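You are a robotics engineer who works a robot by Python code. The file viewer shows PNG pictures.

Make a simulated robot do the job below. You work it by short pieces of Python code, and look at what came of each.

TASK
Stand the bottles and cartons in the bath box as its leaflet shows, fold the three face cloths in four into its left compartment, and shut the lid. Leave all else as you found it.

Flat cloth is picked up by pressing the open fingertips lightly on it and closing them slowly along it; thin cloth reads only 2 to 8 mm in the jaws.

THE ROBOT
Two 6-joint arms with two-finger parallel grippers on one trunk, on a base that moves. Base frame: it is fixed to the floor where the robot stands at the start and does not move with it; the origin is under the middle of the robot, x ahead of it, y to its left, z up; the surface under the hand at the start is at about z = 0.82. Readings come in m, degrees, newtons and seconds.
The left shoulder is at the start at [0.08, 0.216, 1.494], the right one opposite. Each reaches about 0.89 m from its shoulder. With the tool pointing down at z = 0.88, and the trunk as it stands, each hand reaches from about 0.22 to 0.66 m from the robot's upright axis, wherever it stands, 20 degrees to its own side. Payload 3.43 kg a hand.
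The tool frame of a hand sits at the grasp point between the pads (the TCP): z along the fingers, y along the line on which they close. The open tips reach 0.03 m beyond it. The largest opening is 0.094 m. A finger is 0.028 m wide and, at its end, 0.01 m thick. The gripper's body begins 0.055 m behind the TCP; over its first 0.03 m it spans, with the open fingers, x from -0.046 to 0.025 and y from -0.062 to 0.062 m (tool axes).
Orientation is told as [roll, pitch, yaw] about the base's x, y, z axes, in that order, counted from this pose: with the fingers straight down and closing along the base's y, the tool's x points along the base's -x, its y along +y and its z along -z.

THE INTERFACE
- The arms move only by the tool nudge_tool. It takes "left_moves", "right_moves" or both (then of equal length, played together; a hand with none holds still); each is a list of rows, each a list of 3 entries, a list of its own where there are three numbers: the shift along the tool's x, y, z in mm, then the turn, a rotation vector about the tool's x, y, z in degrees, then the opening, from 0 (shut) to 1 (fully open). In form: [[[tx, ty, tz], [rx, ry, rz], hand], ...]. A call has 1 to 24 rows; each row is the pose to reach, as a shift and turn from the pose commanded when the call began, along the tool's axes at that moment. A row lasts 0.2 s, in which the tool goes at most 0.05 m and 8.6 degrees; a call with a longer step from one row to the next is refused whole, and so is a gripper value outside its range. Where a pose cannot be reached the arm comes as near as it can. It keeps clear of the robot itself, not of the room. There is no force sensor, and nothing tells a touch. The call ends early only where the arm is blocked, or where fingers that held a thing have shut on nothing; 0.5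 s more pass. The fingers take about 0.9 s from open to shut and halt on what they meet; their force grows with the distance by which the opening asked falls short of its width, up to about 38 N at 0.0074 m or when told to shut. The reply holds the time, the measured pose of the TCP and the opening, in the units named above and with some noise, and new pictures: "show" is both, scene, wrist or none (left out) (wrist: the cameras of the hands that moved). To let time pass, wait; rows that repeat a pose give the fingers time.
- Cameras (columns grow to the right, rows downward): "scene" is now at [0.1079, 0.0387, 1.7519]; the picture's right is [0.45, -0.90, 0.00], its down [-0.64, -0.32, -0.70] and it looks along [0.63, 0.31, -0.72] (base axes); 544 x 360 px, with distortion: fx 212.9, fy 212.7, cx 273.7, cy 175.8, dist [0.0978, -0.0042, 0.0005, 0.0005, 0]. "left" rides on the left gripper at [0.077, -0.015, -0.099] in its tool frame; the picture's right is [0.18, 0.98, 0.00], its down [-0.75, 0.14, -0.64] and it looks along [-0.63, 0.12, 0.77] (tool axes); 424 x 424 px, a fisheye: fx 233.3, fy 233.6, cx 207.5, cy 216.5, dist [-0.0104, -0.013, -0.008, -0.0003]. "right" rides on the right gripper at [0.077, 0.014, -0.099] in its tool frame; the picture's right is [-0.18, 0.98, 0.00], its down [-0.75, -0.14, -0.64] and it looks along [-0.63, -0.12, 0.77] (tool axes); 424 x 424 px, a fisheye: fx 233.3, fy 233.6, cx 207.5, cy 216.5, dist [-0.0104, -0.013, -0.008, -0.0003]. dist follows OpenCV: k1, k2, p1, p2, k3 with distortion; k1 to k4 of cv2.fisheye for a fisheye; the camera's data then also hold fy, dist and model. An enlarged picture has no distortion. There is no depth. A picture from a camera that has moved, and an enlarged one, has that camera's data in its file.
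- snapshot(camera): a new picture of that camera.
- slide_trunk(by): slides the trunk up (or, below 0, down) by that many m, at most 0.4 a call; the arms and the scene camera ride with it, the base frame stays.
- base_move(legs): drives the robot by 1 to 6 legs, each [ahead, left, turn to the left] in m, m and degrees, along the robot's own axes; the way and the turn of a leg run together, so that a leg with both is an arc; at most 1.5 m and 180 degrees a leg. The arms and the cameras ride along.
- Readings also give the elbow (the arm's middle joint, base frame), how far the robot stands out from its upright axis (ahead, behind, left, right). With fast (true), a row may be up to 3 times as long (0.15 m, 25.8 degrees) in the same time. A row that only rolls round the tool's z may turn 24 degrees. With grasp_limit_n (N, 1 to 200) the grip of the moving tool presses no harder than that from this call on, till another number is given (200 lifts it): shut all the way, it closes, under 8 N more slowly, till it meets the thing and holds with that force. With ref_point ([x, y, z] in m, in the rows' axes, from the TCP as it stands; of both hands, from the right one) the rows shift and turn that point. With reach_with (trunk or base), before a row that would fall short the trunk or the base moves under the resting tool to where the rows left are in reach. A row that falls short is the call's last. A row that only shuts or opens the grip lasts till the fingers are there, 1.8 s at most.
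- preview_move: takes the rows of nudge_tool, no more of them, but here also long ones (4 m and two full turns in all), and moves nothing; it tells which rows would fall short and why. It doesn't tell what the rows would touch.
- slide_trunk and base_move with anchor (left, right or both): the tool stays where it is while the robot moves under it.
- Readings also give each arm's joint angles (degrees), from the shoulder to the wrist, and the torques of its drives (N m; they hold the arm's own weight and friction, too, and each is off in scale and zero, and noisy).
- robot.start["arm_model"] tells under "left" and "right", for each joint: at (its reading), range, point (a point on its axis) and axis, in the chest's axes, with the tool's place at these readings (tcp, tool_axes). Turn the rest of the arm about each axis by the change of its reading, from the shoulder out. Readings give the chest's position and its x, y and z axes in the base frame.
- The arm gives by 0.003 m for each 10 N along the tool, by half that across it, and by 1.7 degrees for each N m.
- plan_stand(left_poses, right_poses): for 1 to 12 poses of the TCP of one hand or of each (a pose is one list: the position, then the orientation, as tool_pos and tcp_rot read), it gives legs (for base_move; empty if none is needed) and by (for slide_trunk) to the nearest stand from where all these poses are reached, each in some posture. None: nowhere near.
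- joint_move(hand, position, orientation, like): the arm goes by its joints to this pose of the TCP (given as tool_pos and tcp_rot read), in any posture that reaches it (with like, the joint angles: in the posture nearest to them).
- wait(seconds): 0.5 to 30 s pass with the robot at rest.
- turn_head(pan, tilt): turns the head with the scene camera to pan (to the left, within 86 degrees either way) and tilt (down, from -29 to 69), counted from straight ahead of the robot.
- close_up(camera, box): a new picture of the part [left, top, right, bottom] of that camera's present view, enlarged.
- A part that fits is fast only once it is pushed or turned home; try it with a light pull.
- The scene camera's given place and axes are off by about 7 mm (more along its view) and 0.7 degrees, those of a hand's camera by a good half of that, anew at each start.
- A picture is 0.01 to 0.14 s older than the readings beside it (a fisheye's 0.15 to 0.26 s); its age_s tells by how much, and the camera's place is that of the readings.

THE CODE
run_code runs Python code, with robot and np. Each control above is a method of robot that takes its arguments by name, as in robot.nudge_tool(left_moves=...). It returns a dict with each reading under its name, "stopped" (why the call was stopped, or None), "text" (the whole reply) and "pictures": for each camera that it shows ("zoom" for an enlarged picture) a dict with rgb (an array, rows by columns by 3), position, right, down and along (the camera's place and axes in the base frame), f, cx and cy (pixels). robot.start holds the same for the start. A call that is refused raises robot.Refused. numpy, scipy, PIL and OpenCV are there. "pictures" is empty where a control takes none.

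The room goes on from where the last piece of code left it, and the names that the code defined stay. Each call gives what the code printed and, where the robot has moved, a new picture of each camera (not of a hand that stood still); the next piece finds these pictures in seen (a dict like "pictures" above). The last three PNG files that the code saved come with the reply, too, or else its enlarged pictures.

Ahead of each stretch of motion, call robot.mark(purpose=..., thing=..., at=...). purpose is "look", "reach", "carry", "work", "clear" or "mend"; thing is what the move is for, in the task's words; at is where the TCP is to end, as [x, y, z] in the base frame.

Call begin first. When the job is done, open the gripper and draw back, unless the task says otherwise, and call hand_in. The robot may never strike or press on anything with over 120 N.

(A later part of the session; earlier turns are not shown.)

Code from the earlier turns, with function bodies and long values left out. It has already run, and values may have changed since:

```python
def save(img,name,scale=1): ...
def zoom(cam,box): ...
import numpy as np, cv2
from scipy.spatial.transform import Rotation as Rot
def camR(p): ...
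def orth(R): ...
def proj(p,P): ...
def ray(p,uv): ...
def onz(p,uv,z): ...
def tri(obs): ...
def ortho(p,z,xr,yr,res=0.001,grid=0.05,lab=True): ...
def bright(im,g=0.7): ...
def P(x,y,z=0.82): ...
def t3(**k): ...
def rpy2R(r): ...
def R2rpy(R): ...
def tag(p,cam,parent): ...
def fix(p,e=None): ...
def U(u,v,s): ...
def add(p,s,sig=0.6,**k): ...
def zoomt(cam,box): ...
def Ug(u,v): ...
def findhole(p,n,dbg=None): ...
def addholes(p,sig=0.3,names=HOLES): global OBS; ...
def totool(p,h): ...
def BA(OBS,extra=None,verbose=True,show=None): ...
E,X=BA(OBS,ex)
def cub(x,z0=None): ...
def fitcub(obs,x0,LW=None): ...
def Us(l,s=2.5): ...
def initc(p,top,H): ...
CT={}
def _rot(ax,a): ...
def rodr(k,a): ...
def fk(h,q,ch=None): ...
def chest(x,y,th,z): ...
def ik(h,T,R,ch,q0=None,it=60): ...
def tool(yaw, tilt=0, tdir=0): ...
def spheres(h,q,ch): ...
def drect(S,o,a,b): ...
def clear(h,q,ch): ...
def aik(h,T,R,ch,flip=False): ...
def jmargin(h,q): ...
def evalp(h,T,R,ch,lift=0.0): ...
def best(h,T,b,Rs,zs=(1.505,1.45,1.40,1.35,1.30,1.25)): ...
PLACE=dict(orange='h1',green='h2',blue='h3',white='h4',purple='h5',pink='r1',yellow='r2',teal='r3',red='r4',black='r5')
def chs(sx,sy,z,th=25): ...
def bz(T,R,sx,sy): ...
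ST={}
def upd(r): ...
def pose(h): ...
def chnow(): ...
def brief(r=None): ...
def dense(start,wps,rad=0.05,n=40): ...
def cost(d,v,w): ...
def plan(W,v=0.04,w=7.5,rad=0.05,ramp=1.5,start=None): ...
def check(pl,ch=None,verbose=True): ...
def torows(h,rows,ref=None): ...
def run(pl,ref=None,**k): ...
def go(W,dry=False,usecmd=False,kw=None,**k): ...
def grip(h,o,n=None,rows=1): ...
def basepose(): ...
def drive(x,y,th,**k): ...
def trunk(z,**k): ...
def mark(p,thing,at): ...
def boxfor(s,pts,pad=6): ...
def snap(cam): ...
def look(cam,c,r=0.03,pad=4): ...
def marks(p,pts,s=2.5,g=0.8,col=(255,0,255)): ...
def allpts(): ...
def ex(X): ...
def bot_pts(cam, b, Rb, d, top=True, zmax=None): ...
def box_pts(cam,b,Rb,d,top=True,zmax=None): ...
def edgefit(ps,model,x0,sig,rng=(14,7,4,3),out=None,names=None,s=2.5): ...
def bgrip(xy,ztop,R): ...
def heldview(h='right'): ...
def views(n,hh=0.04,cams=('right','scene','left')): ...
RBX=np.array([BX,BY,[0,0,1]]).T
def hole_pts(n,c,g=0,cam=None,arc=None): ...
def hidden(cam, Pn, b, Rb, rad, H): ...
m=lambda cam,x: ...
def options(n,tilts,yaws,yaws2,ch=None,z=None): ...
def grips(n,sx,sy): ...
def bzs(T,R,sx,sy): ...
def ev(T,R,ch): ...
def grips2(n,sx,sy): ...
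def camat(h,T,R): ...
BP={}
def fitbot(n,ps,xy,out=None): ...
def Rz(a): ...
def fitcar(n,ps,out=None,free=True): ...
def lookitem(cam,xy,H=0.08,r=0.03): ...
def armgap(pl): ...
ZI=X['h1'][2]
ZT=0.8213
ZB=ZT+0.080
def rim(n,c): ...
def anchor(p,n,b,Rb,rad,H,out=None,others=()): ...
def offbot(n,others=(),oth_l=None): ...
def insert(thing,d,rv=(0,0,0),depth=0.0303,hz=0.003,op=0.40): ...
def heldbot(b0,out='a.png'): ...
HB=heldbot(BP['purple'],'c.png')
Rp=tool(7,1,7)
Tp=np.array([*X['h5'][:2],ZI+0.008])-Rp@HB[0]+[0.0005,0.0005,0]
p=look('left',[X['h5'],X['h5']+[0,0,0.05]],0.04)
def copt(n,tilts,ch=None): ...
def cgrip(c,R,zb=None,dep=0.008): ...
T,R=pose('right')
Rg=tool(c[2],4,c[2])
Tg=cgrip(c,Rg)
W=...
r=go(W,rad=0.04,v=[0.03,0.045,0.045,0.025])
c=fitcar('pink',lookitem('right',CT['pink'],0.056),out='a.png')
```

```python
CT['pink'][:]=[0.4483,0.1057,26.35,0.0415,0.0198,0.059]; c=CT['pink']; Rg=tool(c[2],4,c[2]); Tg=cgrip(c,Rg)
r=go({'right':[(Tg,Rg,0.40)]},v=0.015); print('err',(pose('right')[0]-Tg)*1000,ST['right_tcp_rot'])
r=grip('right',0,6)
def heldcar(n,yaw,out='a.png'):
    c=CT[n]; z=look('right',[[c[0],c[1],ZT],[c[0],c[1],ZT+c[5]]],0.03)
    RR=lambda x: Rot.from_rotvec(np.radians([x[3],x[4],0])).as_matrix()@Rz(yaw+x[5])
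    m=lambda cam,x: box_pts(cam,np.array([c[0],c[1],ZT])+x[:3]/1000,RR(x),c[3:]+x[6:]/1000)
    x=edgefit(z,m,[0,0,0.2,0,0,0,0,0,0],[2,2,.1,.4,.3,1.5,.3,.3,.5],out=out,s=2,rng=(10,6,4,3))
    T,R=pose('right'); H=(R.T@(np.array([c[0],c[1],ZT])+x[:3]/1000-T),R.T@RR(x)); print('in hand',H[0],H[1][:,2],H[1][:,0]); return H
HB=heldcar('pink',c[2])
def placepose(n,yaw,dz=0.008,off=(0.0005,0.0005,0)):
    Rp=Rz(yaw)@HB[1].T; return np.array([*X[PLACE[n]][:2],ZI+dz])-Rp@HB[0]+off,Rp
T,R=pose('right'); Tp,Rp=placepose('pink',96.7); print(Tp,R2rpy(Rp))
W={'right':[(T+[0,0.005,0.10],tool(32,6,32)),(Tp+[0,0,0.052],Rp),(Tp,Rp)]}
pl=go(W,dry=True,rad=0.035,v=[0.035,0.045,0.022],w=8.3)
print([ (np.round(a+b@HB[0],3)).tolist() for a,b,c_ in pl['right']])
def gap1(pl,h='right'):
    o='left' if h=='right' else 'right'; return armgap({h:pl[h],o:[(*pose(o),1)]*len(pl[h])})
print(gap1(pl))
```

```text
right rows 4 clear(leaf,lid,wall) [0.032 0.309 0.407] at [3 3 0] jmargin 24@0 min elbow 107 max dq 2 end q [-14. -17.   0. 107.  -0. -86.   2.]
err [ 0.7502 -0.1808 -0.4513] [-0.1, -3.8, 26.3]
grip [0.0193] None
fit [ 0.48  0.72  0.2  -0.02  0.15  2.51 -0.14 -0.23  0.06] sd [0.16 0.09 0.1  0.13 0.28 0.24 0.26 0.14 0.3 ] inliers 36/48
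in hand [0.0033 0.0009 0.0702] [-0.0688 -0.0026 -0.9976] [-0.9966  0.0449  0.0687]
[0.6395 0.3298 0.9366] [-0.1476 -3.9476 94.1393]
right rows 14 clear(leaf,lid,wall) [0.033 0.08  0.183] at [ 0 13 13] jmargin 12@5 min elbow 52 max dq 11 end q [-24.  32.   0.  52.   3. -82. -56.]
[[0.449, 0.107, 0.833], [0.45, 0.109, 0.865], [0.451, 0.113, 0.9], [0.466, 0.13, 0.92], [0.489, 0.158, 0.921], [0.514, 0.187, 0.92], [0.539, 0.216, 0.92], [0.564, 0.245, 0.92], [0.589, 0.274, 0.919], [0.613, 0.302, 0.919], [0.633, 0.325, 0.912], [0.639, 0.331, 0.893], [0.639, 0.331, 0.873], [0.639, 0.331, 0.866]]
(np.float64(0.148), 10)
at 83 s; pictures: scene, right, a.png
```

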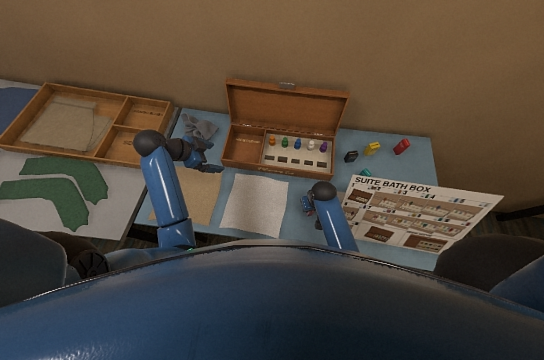

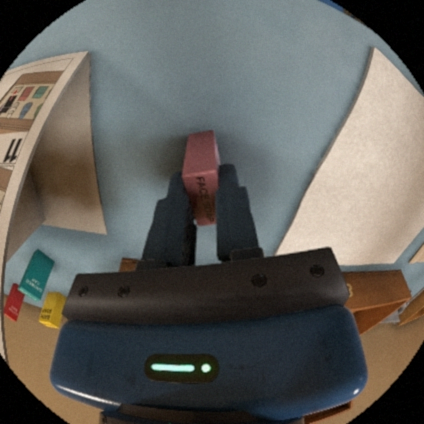

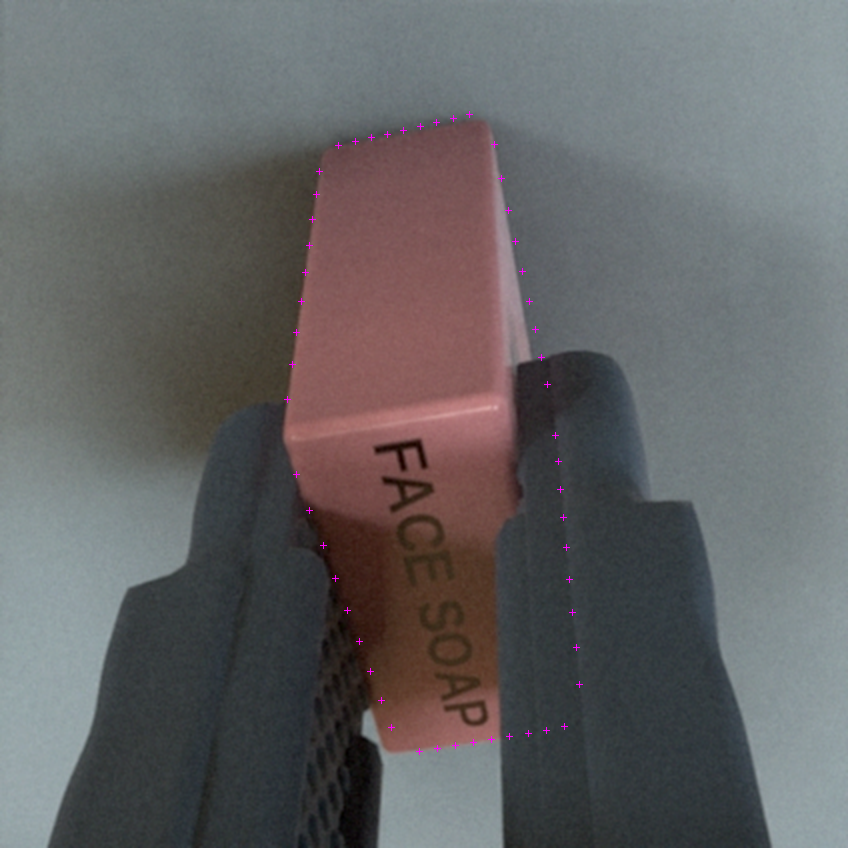

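```python
def heldcar(n,out='a.png'):
    c=CT[n]; z=look('right',[[c[0],c[1],ZT],[c[0],c[1],ZT+c[5]]],0.03); T,R=pose('right')
    v=R[:,1].copy(); u=np.cross(v,[0,0,1]); u/=np.linalg.norm(u); w_=np.cross(u,v); Rb0=np.array([u,v,w_]).T
    b0=np.array([c[0],c[1],ZT]); b0=b0-v*((b0-T)@v)
    RR=lambda x: Rb0@rodr([0,1,0],np.radians(x[3]))
    cam=fix(z)['position']; Pn=box_pts(cam,b0,Rb0,c[3:])[0]; L=(Pn-b0)@Rb0
    keep=(L[:,2]<c[5]-0.032)|((L[:,2]>c[5]-1e-4)&(L[:,0]>c[3]/2-1e-4)&(np.abs(L[:,1])<0.004))
    def m(cam,x):
        a,b=box_pts(cam,b0+Rb0@x[:3]/1000,RR(x),c[3:]+x[4:]/1000); return (a[keep],b[keep]) if len(a)==len(keep) else (a,b)
    x=edgefit(z,m,[0,0,0.2,0,0,0,0],[2,.5,.1,.3,.2,.3,.3],out=out,s=2,rng=(10,6,4,3))
    H=(R.T@(b0+Rb0@x[:3]/1000-T),R.T@RR(x)); print('in hand',H[0],H[1][:,2],H[1][:,0]); return H
HB=heldcar('pink','c.png')
Tp,Rp=placepose('pink',96.7); print(Tp,R2rpy(Rp))
W={'right':[(T+[0,0.005,0.10],tool(32,6,32)),(Tp+[0,0,0.052],Rp),(Tp,Rp)]}
mark('carry','pink carton',Tp)
r=go(W,rad=0.035,v=[0.035,0.045,0.022],w=8.3); brief(r)
def offcar(n,others=(),oth_l=None,useleft=True):
    k=PLACE[n]; c=CT[n]; T,R=pose('right'); b=T+R@HB[0]; Rb=R@HB[1]; ol=others if oth_l is None else oth_l
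    V=[look('right',[X[k],X[k]+[0,0,0.04]]+[X[j] for j in others],0.028),look('left',[X[k],X[k]+[0,0,0.04]]+[X[j] for j in ol],0.028)]
    VA=[anchor(p,k,b,Rb,(c[3]/2+.002,c[4]/2+.002),c[5],others=o) for p,o in zip(V,(others,ol))]
    RR=lambda x: Rb@Rot.from_rotvec(np.radians(x[3:6])).as_matrix()
    m=lambda cam,x: box_pts(cam,b+x[:3]/1000,RR(x),c[3:]+[x[6]/1000,x[7]/1000,0],top=False,zmax=c[5]-0.03)
    x1=edgefit(VA[0],m,[0]*8,[2,2,.3,.4,.4,.4,.1,.3],rng=(10,6,4,3)); print('right only: bottom - slot (box axes)',RBX.T@(b+x1[:3]/1000-X[k])*1000)
    x=edgefit(VA[::-1],m,x1,[2,2,2,.4,.8,.5,.5,.3],rng=(12,7,4,3)) if useleft else x1
    d=b+x[:3]/1000-X[k]; Rf=RR(x); yaw=np.degrees(np.arctan2(Rf[1,0],Rf[0,0])); print('both: bottom - slot (box axes, mm)',RBX.T@d*1000,'yaw %.1f'%yaw,'axis',Rf[:,2])
    for p,f in zip(VA,'ab'): save(marks(p,np.vstack([m(fix(p)['position'],x)[0],rim(k,X[k])]),2),f+'.png')
    tgt=96.7 if yaw>0 else -83.3
    return d,np.degrees(Rot.from_matrix(Rf@Rz(tgt).T).as_rotvec())
d,rv=offcar('pink',['r2']); print(d,rv)
```

```text
fit [ 0.56  0.23  0.21  0.09  0.12 -0.35  0.24] sd [0.14 0.05 0.1  0.3  0.22 0.09 0.26] inliers 25/27
in hand [0.0035 0.0002 0.0702] [-0.0679 -0.     -0.9977] [-0.9977  0.      0.0679]
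[0.639  0.33   0.9366] [ 0.     -3.8942 96.7   ]
right rows 15 clear(leaf,lid,wall) [0.033 0.08  0.184] at [ 0 14 14] jmargin 12@5 min elbow 52 max dq 10 end q [-24.  33.   0.  52.   3. -83. -59.]
t 86.6 stopped: None | chest [0.0865, 0.1701, 1.4935] base [0.0851, 0.1693, 15.0]
  left [0.4801, 0.4999, 1.0597] [3.5, -34.9, -51.0] w 0.0941 q [17.7, 0.0, 0.0, 114.2, 35.1, -102.9, -70.9] tq [-0.58, 9.16, 0.2, 6.9, 0.59, 0.27, 0.02]
  right [0.639, 0.33, 0.9373] [0.0, -3.9, 96.6] w 0.0196 q [-23.6, 32.3, 0.0, 52.6, 3.3, -82.9, -58.5] tq [-0.53, 19.5, 0.42, 7.51, 0.1, 0.17, 0.07]
fit [ 0.71  2.14 -0.35  0.11] sd [0.05 0.08 0.29 0.04] inliers 49/49
fit [-1.62  1.83 -0.34  0.08] sd [0.62 0.75 0.59 0.06] inliers 32/33
fit [-0.67 -1.58 -0.04 -0.22  0.05 -0.21  0.   -0.53] sd [0.14 0.17 0.3  0.46 0.4  0.38 0.1  0.25] inliers 19/19
right only: bottom - slot (box axes) [-0.3435 -1.0867  8.5472]
fit [-0.37 -2.21 -0.05  1.12  0.03 -0.7  -1.44 -0.33] sd [0.14 0.14 0.13 0.44 0.51 0.37 0.23 0.18] inliers 41/46
both: bottom - slot (box axes, mm) [-0.1246 -1.7428  8.5324] yaw 95.9 axis [0.0194 0.0025 0.9998]
[ 0.0001 -0.0017  0.0085] [-0.1517  1.112  -0.7951]
at 87 s; pictures: scene, right, c.png, a.png, b.png
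```

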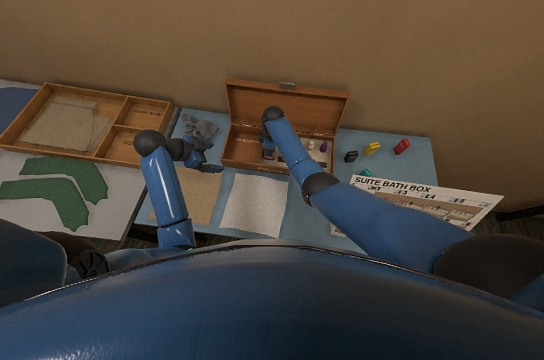

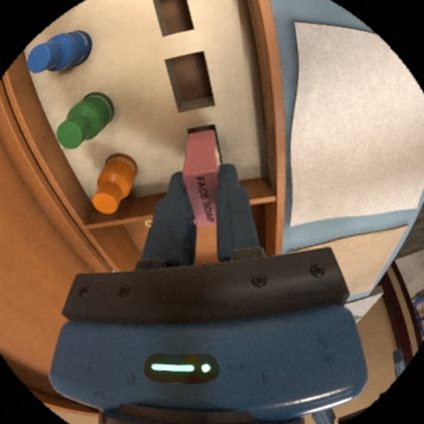

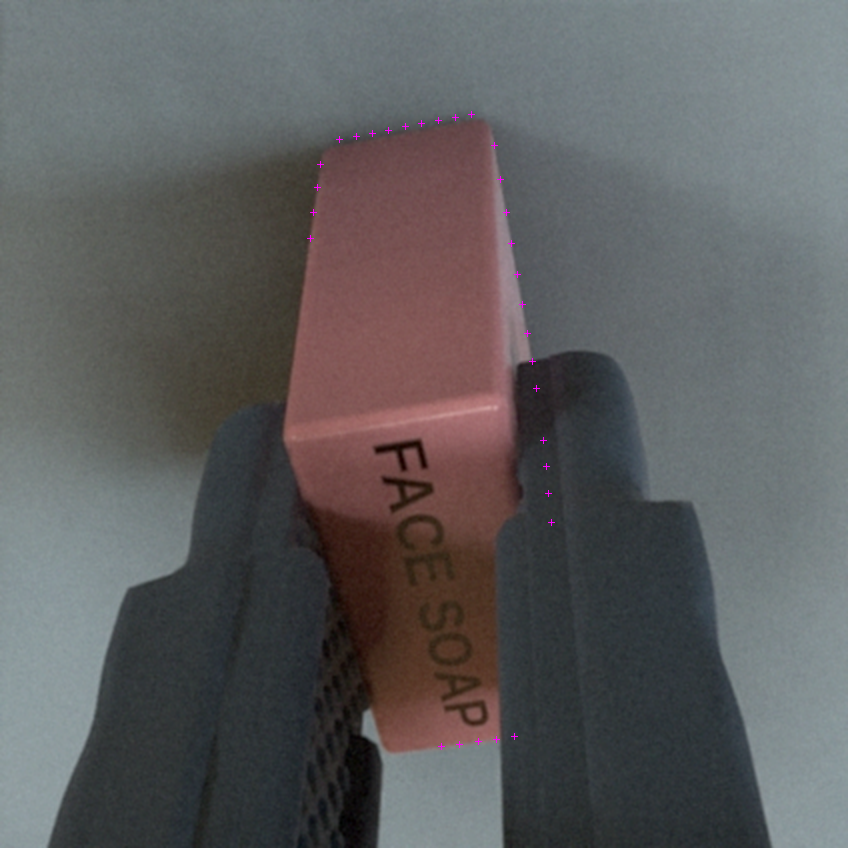

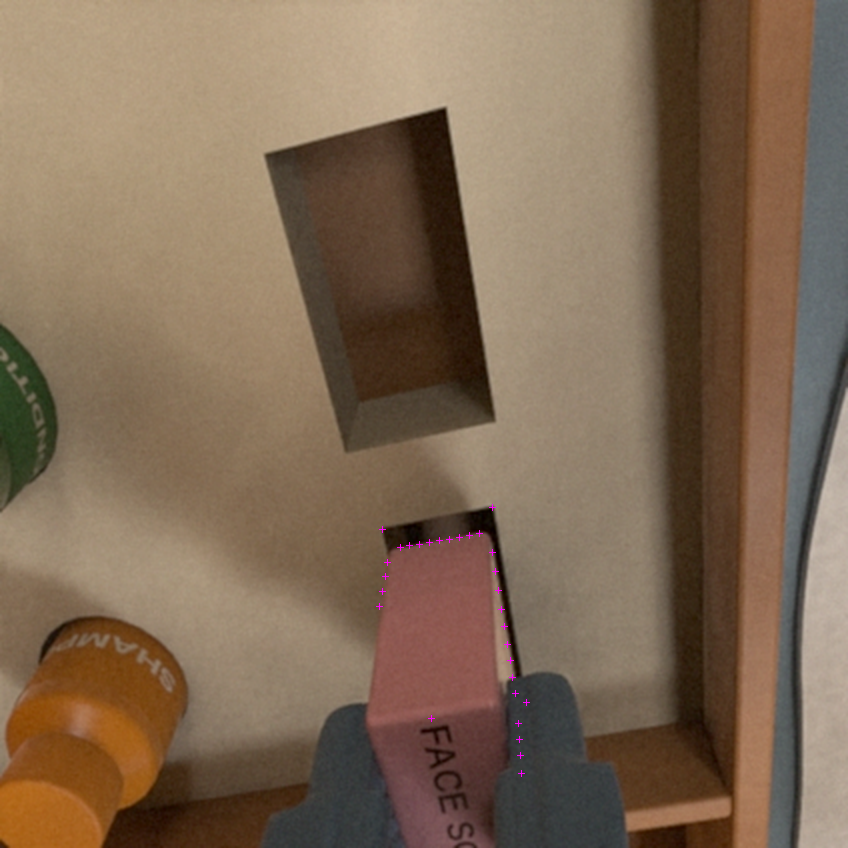

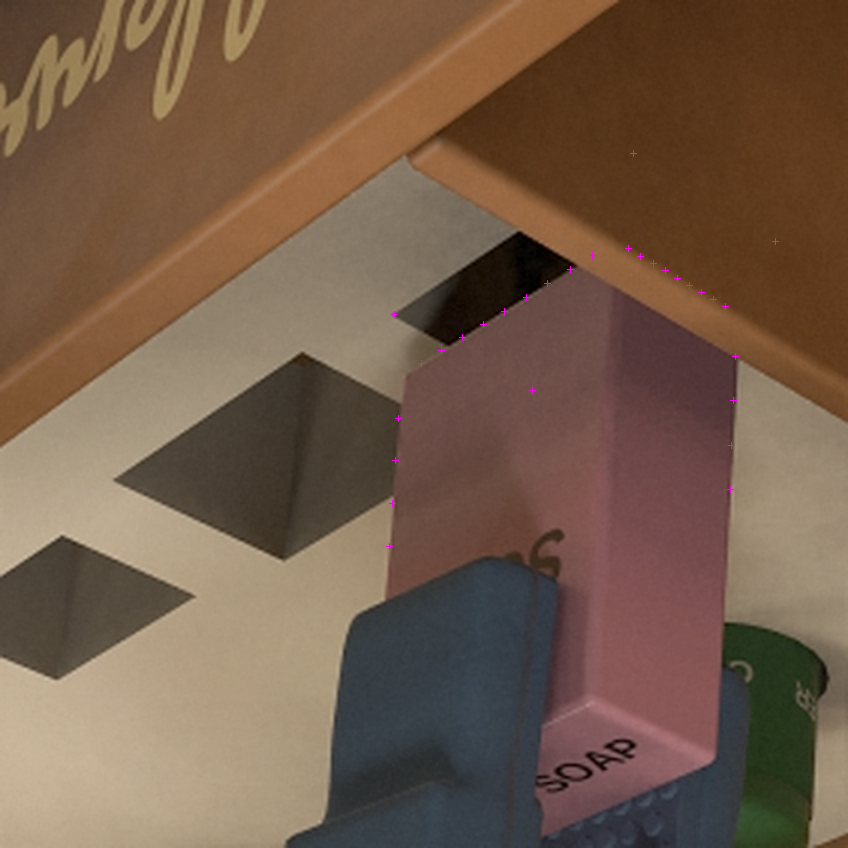

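```python
d=RBX@np.array([-0.0002,-0.0012,0.0085])
r=insert('pink carton',d,(0,0.3,-0.3),depth=0.0295)
p=look('right',[X['r1'],X['r1']+[0,0,0.04]],0.035); save(p['rgb'],'a.png',2); p=look('left',[X['r1'],X['r1']+[0,0,0.04]],0.04); save(p['rgb'],'b.png',2)
```

```text
right rows 8 clear(leaf,lid,wall) [0.136 0.075 0.184] at [0 6 0] jmargin 32@0 min elbow 40 max dq 3 end q [-24.  35.   0.  40.   3. -73. -59.]
t 88.6 stopped: None | chest [0.0862, 0.1699, 1.4935] base [0.0851, 0.1693, 15.0]
  left [0.4799, 0.4998, 1.0599] [3.5, -34.9, -51.0] w 0.0941 q [17.7, 0.0, 0.0, 114.2, 35.1, -102.9, -70.9] tq [-0.47, 9.04, 0.33, 7.19, 0.58, 0.26, 0.01]
  right [0.6387, 0.3313, 0.8994] [-0.5, -3.9, 97.1] w 0.0196 q [-23.8, 35.1, 0.0, 40.6, 3.2, -73.2, -59.4] tq [-0.29, 20.31, 0.46, 7.09, 0.27, 0.16, -0.06]
err [0.0027 0.0838 0.099 ]
at 89 s; pictures: scene, right, a.png, b.png
```

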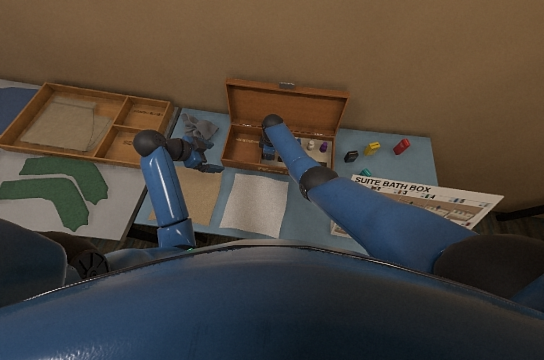

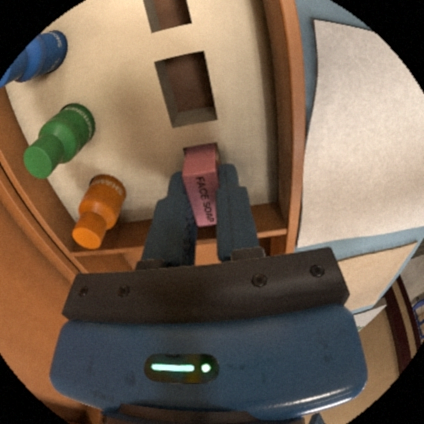

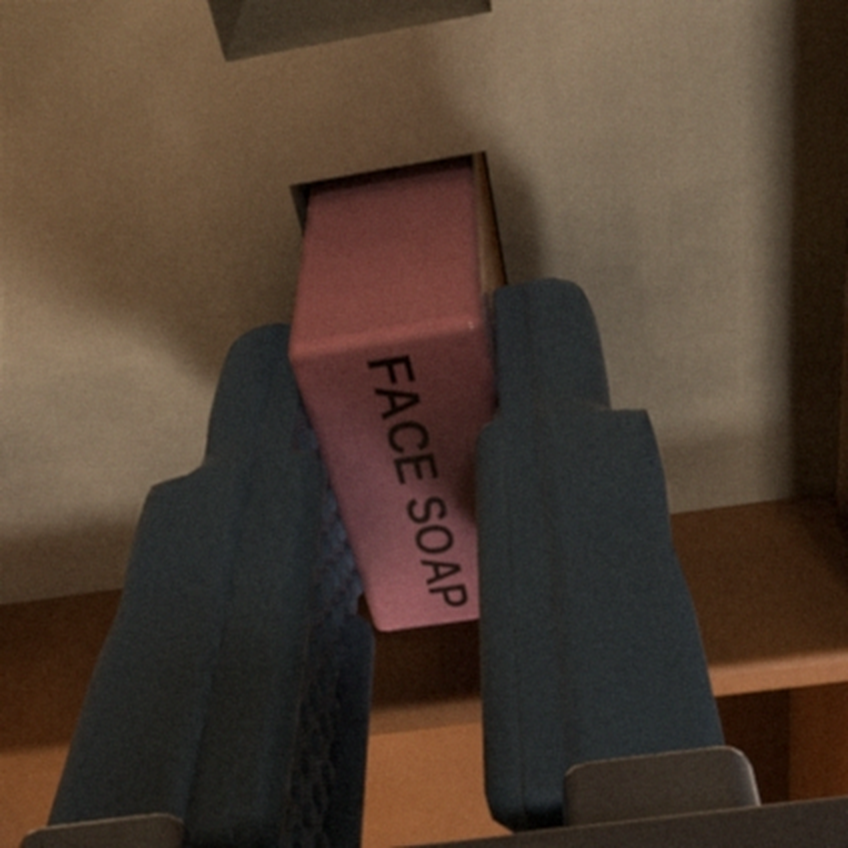

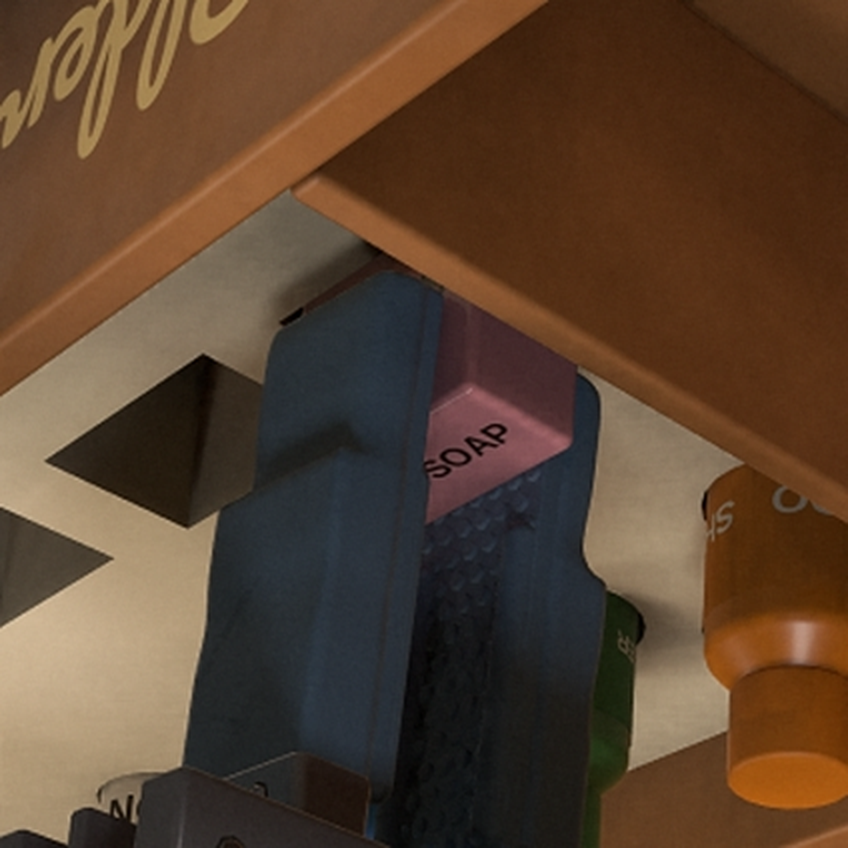

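```python
T,R=pose('right'); mark('clear','pink carton',T); r=grip('right',0.33)
T,R=pose('right'); c=CT['yellow']; a=c[2]-180; Rg=tool(a,24,a); Tg=cgrip(c,Rg); print(c,Tg)
W={'right':[(T+[0,-0.003,0.075],tool(90,4,90),0.36),([0.72,0.12,1.03],tool(20,6,20),0.5),(Tg+[-0.01,0.02,0.10],tool(a+8,17,a+8),0.56),(Tg+[0,0,0.04],tool(a,22,a),0.56)]}
pl=go(W,dry=True,rad=0.04,v=[0.03,0.045,0.045,0.025],w=8.4); print(gap1(pl))
```

```text
grip [0.0314] None
[  0.8089  -0.1144 121.6524   0.042    0.026    0.0685] [ 0.8047 -0.1075  0.9001]
right rows 24 clear(leaf,lid,wall) [0.033 0.05  0.071] at [22 16 23] jmargin 15@10 min elbow 45 max dq 8 end q [ 17.  35.   0.  45. -19. -69.  61.]
(np.float64(0.149), 1)
at 89 s; pictures: scene, right
```

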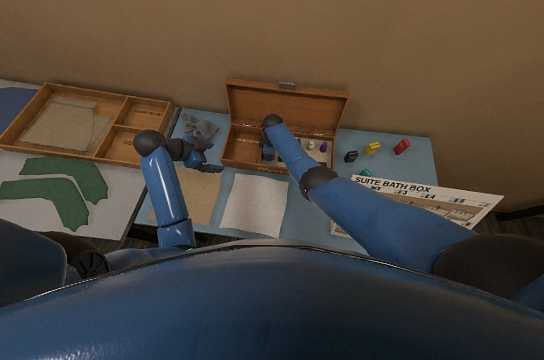

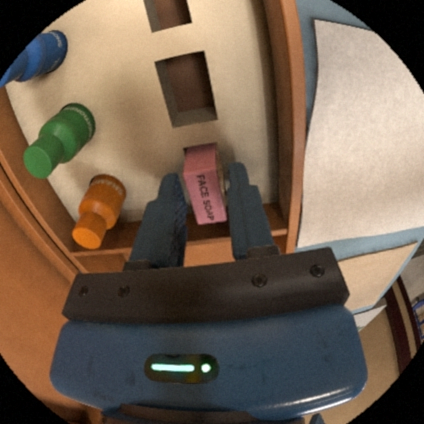

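```python
mark('reach','yellow carton',Tg)
r=run(pl); brief(r)
c=fitcar('yellow',lookitem('right',CT['yellow'],0.068),out='a.png'); print(c)
```

```text
t 94.8 stopped: None | chest [0.0861, 0.1698, 1.4935] base [0.0851, 0.1694, 15.0]
  left [0.4798, 0.4997, 1.0599] [3.5, -34.9, -51.0] w 0.0941 q [17.7, 0.0, 0.0, 114.2, 35.1, -102.9, -70.9] tq [-0.48, 9.35, 0.32, 6.84, 0.56, 0.24, -0.01]
  right [0.8032, -0.1082, 0.9401] [0.1, -22.2, -58.2] w 0.0504 q [17.4, 34.6, 0.0, 46.5, -19.4, -69.1, 60.7] tq [0.42, 20.11, -0.02, 7.68, -0.14, 0.36, -0.01]
fit [-2.17  0.31 -0.06 -0.49 -1.17 -0.45  0.74] sd [0.17 0.37 0.5  0.18 0.45 0.12 0.4 ] inliers 49/53
[  0.8068  -0.1141 121.167    0.0408   0.0256   0.0693]
at 95 s; pictures: scene, right, a.png
```

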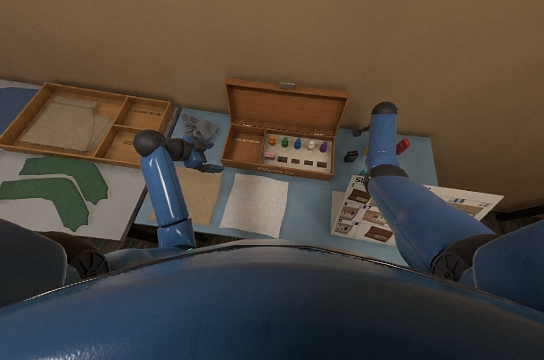

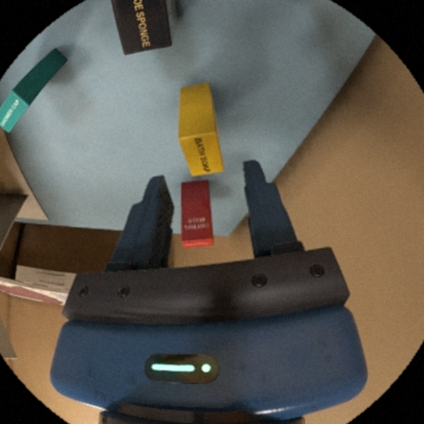

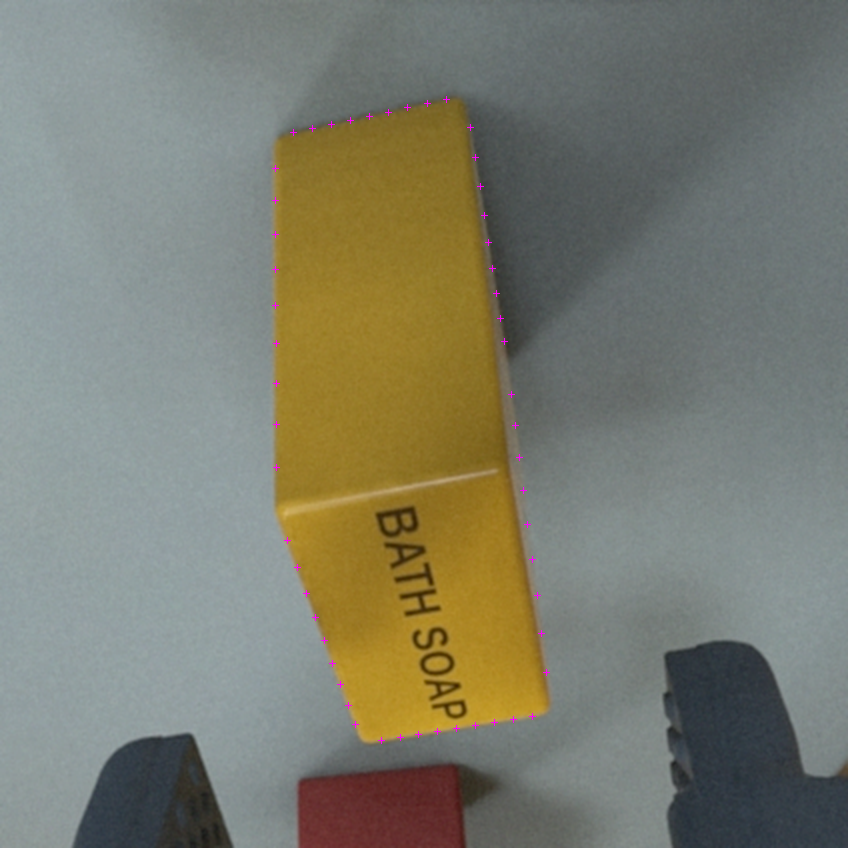

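```python
CT['yellow'][:]=[0.8070,-0.1143,121.2,0.0412,0.0257,0.069]; c=CT['yellow']; a=c[2]-180; Rg=tool(a,24,a); Tg=cgrip(c,Rg)
r=go({'right':[(Tg,Rg,0.46)]},v=0.015); print('err',(pose('right')[0]-Tg)*1000,ST['right_tcp_rot'],R2rpy(Rg))
r=grip('right',0,6)
HB=heldcar('yellow','c.png')
T,R=pose('right'); Tp,Rp=placepose('yellow',96.7,off=(0.0005,0.0015,0)); print(Tp,R2rpy(Rp))
W={'right':[(T+[-0.003,0.0,0.115],tool(a+14,18,a+14)),([0.71,0.10,1.04],tool(25,18,25)),(Tp+[0,0,0.06],tool(90,23,90)),(Tp,Rp)]}
pl=go(W,dry=True,rad=0.035,v=[0.035,0.045,0.045,0.025],w=8.4); print(gap1(pl))
print([ (np.round(a_+b@HB[0],3)).tolist() for a_,b,c_ in pl['right']])
```

```text
right rows 5 clear(leaf,lid,wall) [0.03  0.074 0.073] at [1 4 4] jmargin 27@4 min elbow 29 max dq 5 end q [ 17.  39.   0.  29. -24. -57.  68.]
err [ 0.814  -0.1582  0.2291] [0.1, -23.6, -59.3] [  0.  -24.  -58.8]
grip [0.0258] None
fit [ 0.61 -0.08  0.22  0.02  0.04  0.16  0.39] sd [0.16 0.05 0.1  0.3  0.2  0.1  0.18] inliers 28/31
in hand [ 0.0247 -0.0001  0.0757] [-0.4087 -0.     -0.9127] [-0.9127  0.      0.4087]
[0.6467 0.2639 0.9455] [ -0.     -24.1233  96.7   ]
right rows 23 clear(leaf,lid,wall) [0.028 0.065 0.073] at [1 6 0] jmargin 22@11 min elbow 36 max dq 14 end q [-10.  21.   0.  69.  23. -83. -74.]
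(np.float64(0.219), 20)
[[0.807, -0.114, 0.834], [0.805, -0.112, 0.866], [0.803, -0.109, 0.901], [0.796, -0.097, 0.93], [0.788, -0.079, 0.939], [0.777, -0.054, 0.942], [0.766, -0.029, 0.945], [0.755, -0.004, 0.948], [0.745, 0.021, 0.951], [0.734, 0.046, 0.954], [0.723, 0.07, 0.957], [0.712, 0.095, 0.958], [0.704, 0.118, 0.956], [0.696, 0.14, 0.952], [0.688, 0.162, 0.948], [0.68, 0.184, 0.944], [0.672, 0.206, 0.939], [0.663, 0.228, 0.935], [0.655, 0.249, 0.93], [0.65, 0.263, 0.92], [0.646, 0.272, 0.897], [0.646, 0.272, 0.874], [0.646, 0.272, 0.866]]
at 98 s; pictures: scene, right, c.png
```

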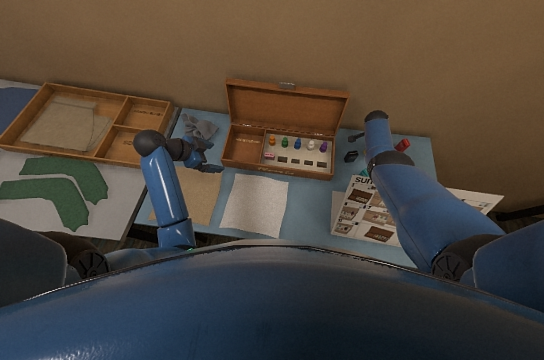

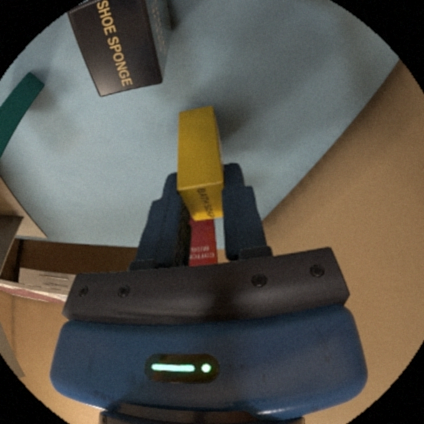

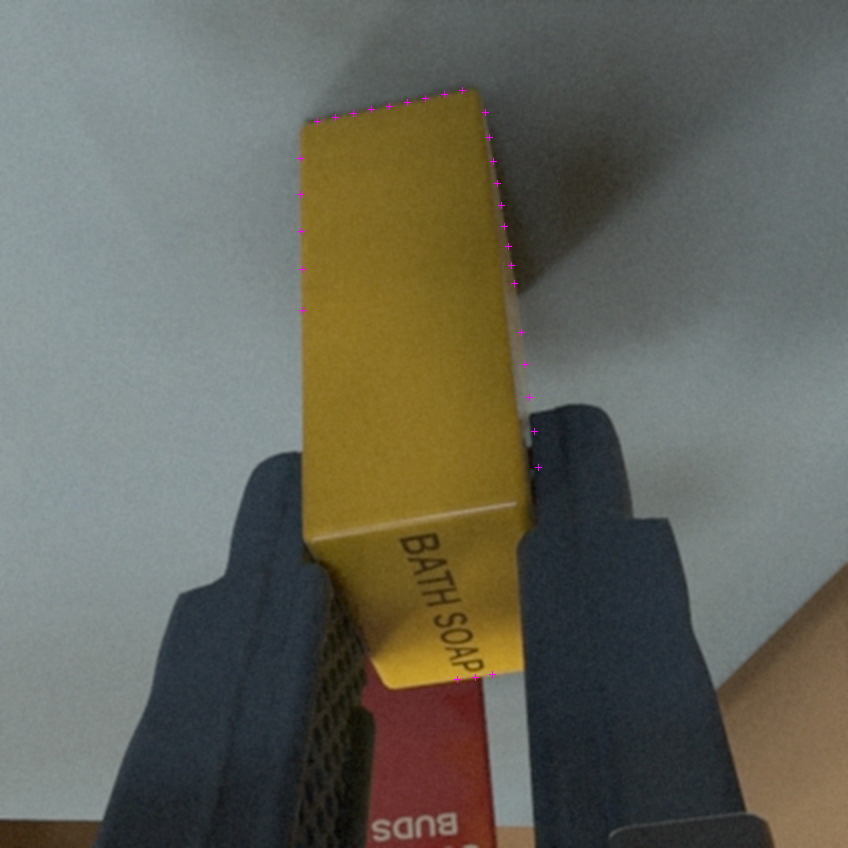

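```python
mark('carry','yellow carton',Tp)
r=run(pl); brief(r)
d,rv=offcar('yellow',['r3']); print(d,rv)
```

```text
t 103.0 stopped: None | chest [0.0863, 0.1698, 1.4935] base [0.0851, 0.1693, 15.0]
  left [0.4799, 0.4997, 1.0599] [3.5, -34.9, -51.0] w 0.0941 q [17.7, 0.0, 0.0, 114.2, 35.1, -102.9, -70.9] tq [-0.35, 9.07, 0.45, 7.03, 0.64, 0.24, 0.03]
  right [0.645, 0.263, 0.9465] [0.1, -24.4, 96.7] w 0.0258 q [-9.5, 20.4, 0.0, 70.3, 23.4, -83.5, -73.7] tq [-1.01, 17.22, 0.53, 8.09, 0.54, 0.4, 0.11]
fit [-0.02  1.11 -2.72  0.13] sd [0.06 0.15 0.32 0.05] inliers 42/42
fit [-0.61 -0.48 -1.8   0.08] sd [0.55 0.7  0.5  0.08] inliers 34/34
fit [ 1.09  1.14 -0.02 -0.36  0.07 -0.67 -0.   -0.66] sd [0.17 0.28 0.3  0.44 0.41 0.47 0.1  0.32] inliers 26/27
right only: bottom - slot (box axes) [-0.0289  2.118   9.0562]
fit [ 1.33 -1.79  1.98 -1.26  1.89 -1.37 -1.78 -0.24] sd [0.16 0.22 0.12 0.34 0.52 0.34 0.32 0.15] inliers 48/53
both: bottom - slot (box axes, mm) [-0.1391 -0.8244 11.0579] yaw 95.4 axis [-0.0232  0.0258  0.9994]
[-0.     -0.0008  0.0111] [-1.4623 -1.3449 -1.3282]
at 103 s; pictures: scene, right, a.png, b.png
```

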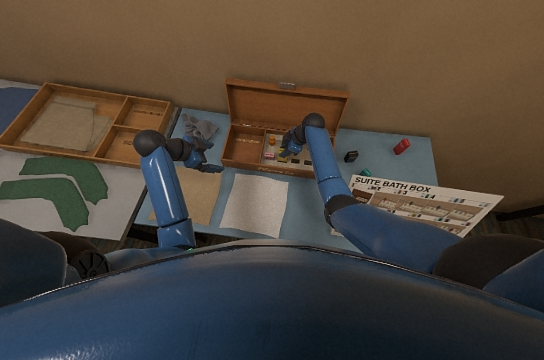

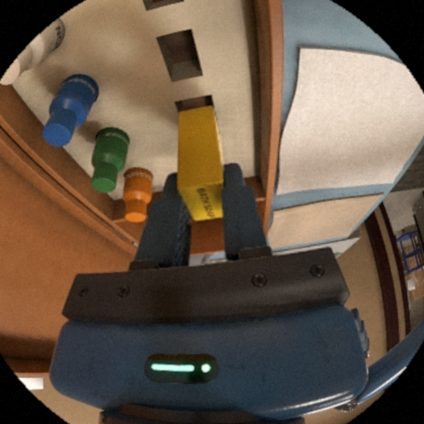

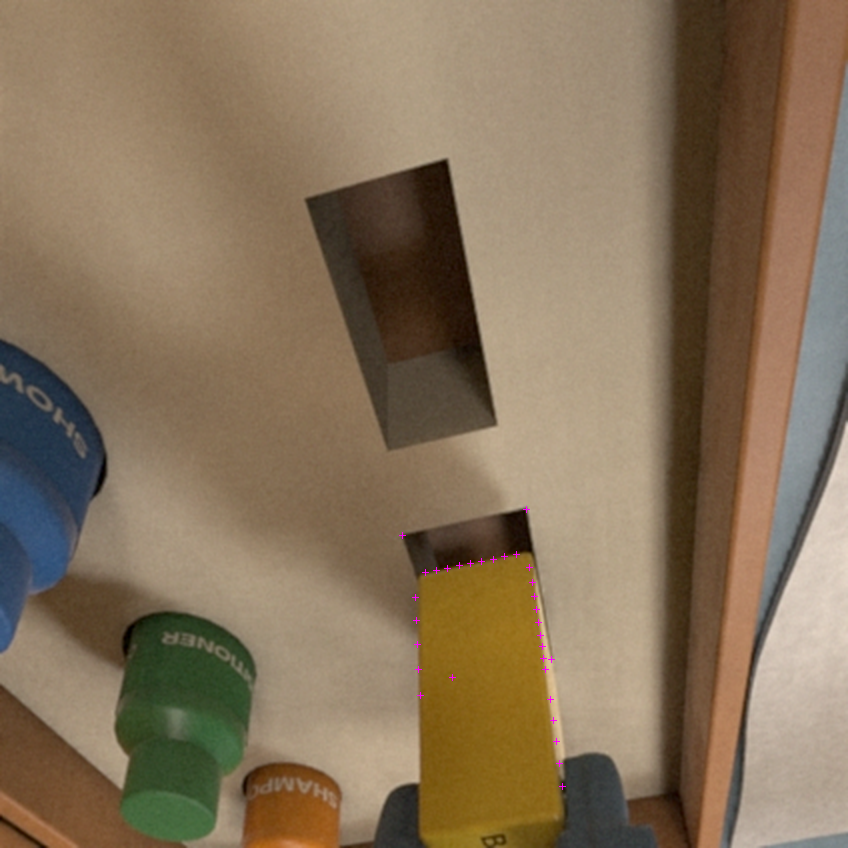

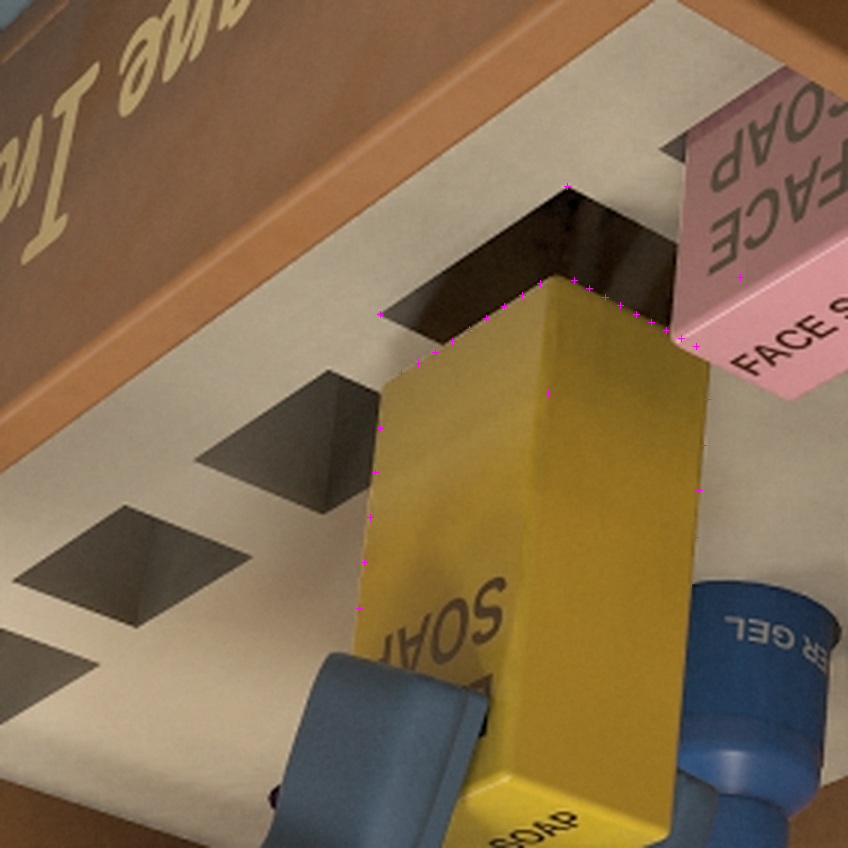

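```python
def rbox_pts(cam,b,Rb,d,zmax,r=0.0012):
    # outline of a box with rounded edges; grazing side faces are left out
    L,W,H=d; Pn,Tn=box_pts(cam,b,Rb,(L,W,H),top=False,zmax=zmax); Q=(Pn-b)@Rb; Tq=Tn@Rb; out=[]
    for q,t,p in zip(Q,Tq,Pn):
        s=np.array([np.sign(q[0]),np.sign(q[1]),-1. if q[2]<1e-6 else 0]); s=s*(1-np.abs(np.round(t))); v=Rb.T@(cam-p); n=np.cross(t,v); n/=np.linalg.norm(n); n*=np.sign(n@s)
        out.append(q-r*s+r*n)
    return np.array(out)@Rb.T+b,Tn
DIM=dict(pink=(.042,.020),yellow=(.042,.026),teal=(.036,.020),red=(.036,.020),black=(.042,.026))
def offcar(n,others=(),oth_l=None,zl=0.03):
    k=PLACE[n]; c=CT[n]; T,R=pose('right'); b=T+R@HB[0]; Rb=R@HB[1]; ol=others if oth_l is None else oth_l; dim=(*DIM[n],c[5])
    V=[look('right',[X[k],X[k]+[0,0,0.03]]+[X[j] for j in others],0.024),look('left',[X[k],X[k]+[0,0,0.04]]+[X[j] for j in ol],0.028)]
    VA=[anchor(p,k,b,Rb,(c[3]/2+.002,c[4]/2+.002),c[5],others=o) for p,o in zip(V,(others,ol))]
    b=b+(VA[0]['position']-V[0]['position']); print('from the grip: bottom - slot (box axes)',RBX.T@(b-X[k])*1000)
    camr=fix(VA[0])['position']
    def m(cam,x):
        Pn,Tn=rbox_pts(cam,b+RBX@x[:3]/1000,Rb@Rot.from_rotvec(np.radians(x[3:6])).as_matrix(),dim,c[5]-zl)
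        if np.linalg.norm(cam-camr)<1e-6:
            Q=(Pn-b-RBX@x[:3]/1000)@Rb; kp=(Q[:,0]*np.sign((camr-b)@Rb[:,0])>dim[0]/2-0.0025); return Pn[kp],Tn[kp]
        return Pn,Tn
    x=edgefit(VA[::-1],m,[0]*6,[.4,2,2,.15,.4,.3],rng=(12,7,4,3))
    d=b+RBX@x[:3]/1000-X[k]; Rf=Rb@Rot.from_rotvec(np.radians(x[3:6])).as_matrix(); yaw=np.degrees(np.arctan2(Rf[1,0],Rf[0,0])); print('both: bottom - slot (box axes, mm)',RBX.T@d*1000,'yaw %.1f'%yaw,'axis',Rf[:,2])
    for p,f in zip(VA,'ab'): save(marks(p,np.vstack([m(fix(p)['position'],x)[0],rim(k,X[k])]),2.4),f+'.png')
    return d,np.degrees(Rot.from_matrix(Rf@Rz(96.7 if yaw>0 else -83.3).T).as_rotvec())
d,rv=offcar('yellow',['r3']); print(d,rv)
```

```text
fit [ 0.01  1.17 -2.81  0.17] sd [0.05 0.13 0.27 0.04] inliers 42/42
fit [-0.58 -0.52 -1.82  0.08] sd [0.55 0.7  0.5  0.08] inliers 34/34
from the grip: bottom - slot (box axes) [-1.396  -0.0447 11.8908]
fit [ 0.17  0.23 -0.42 -0.    0.32  0.06] sd [0.07 0.13 0.07 0.14 0.32 0.19] inliers 37/39
both: bottom - slot (box axes, mm) [-1.2214  0.1849 11.4741] yaw 96.8 axis [0.0015 0.001  1.    ]
[-0.0012  0.      0.0115] [-0.0555  0.0831  0.1004]
at 103 s; pictures: a.png, b.png
```

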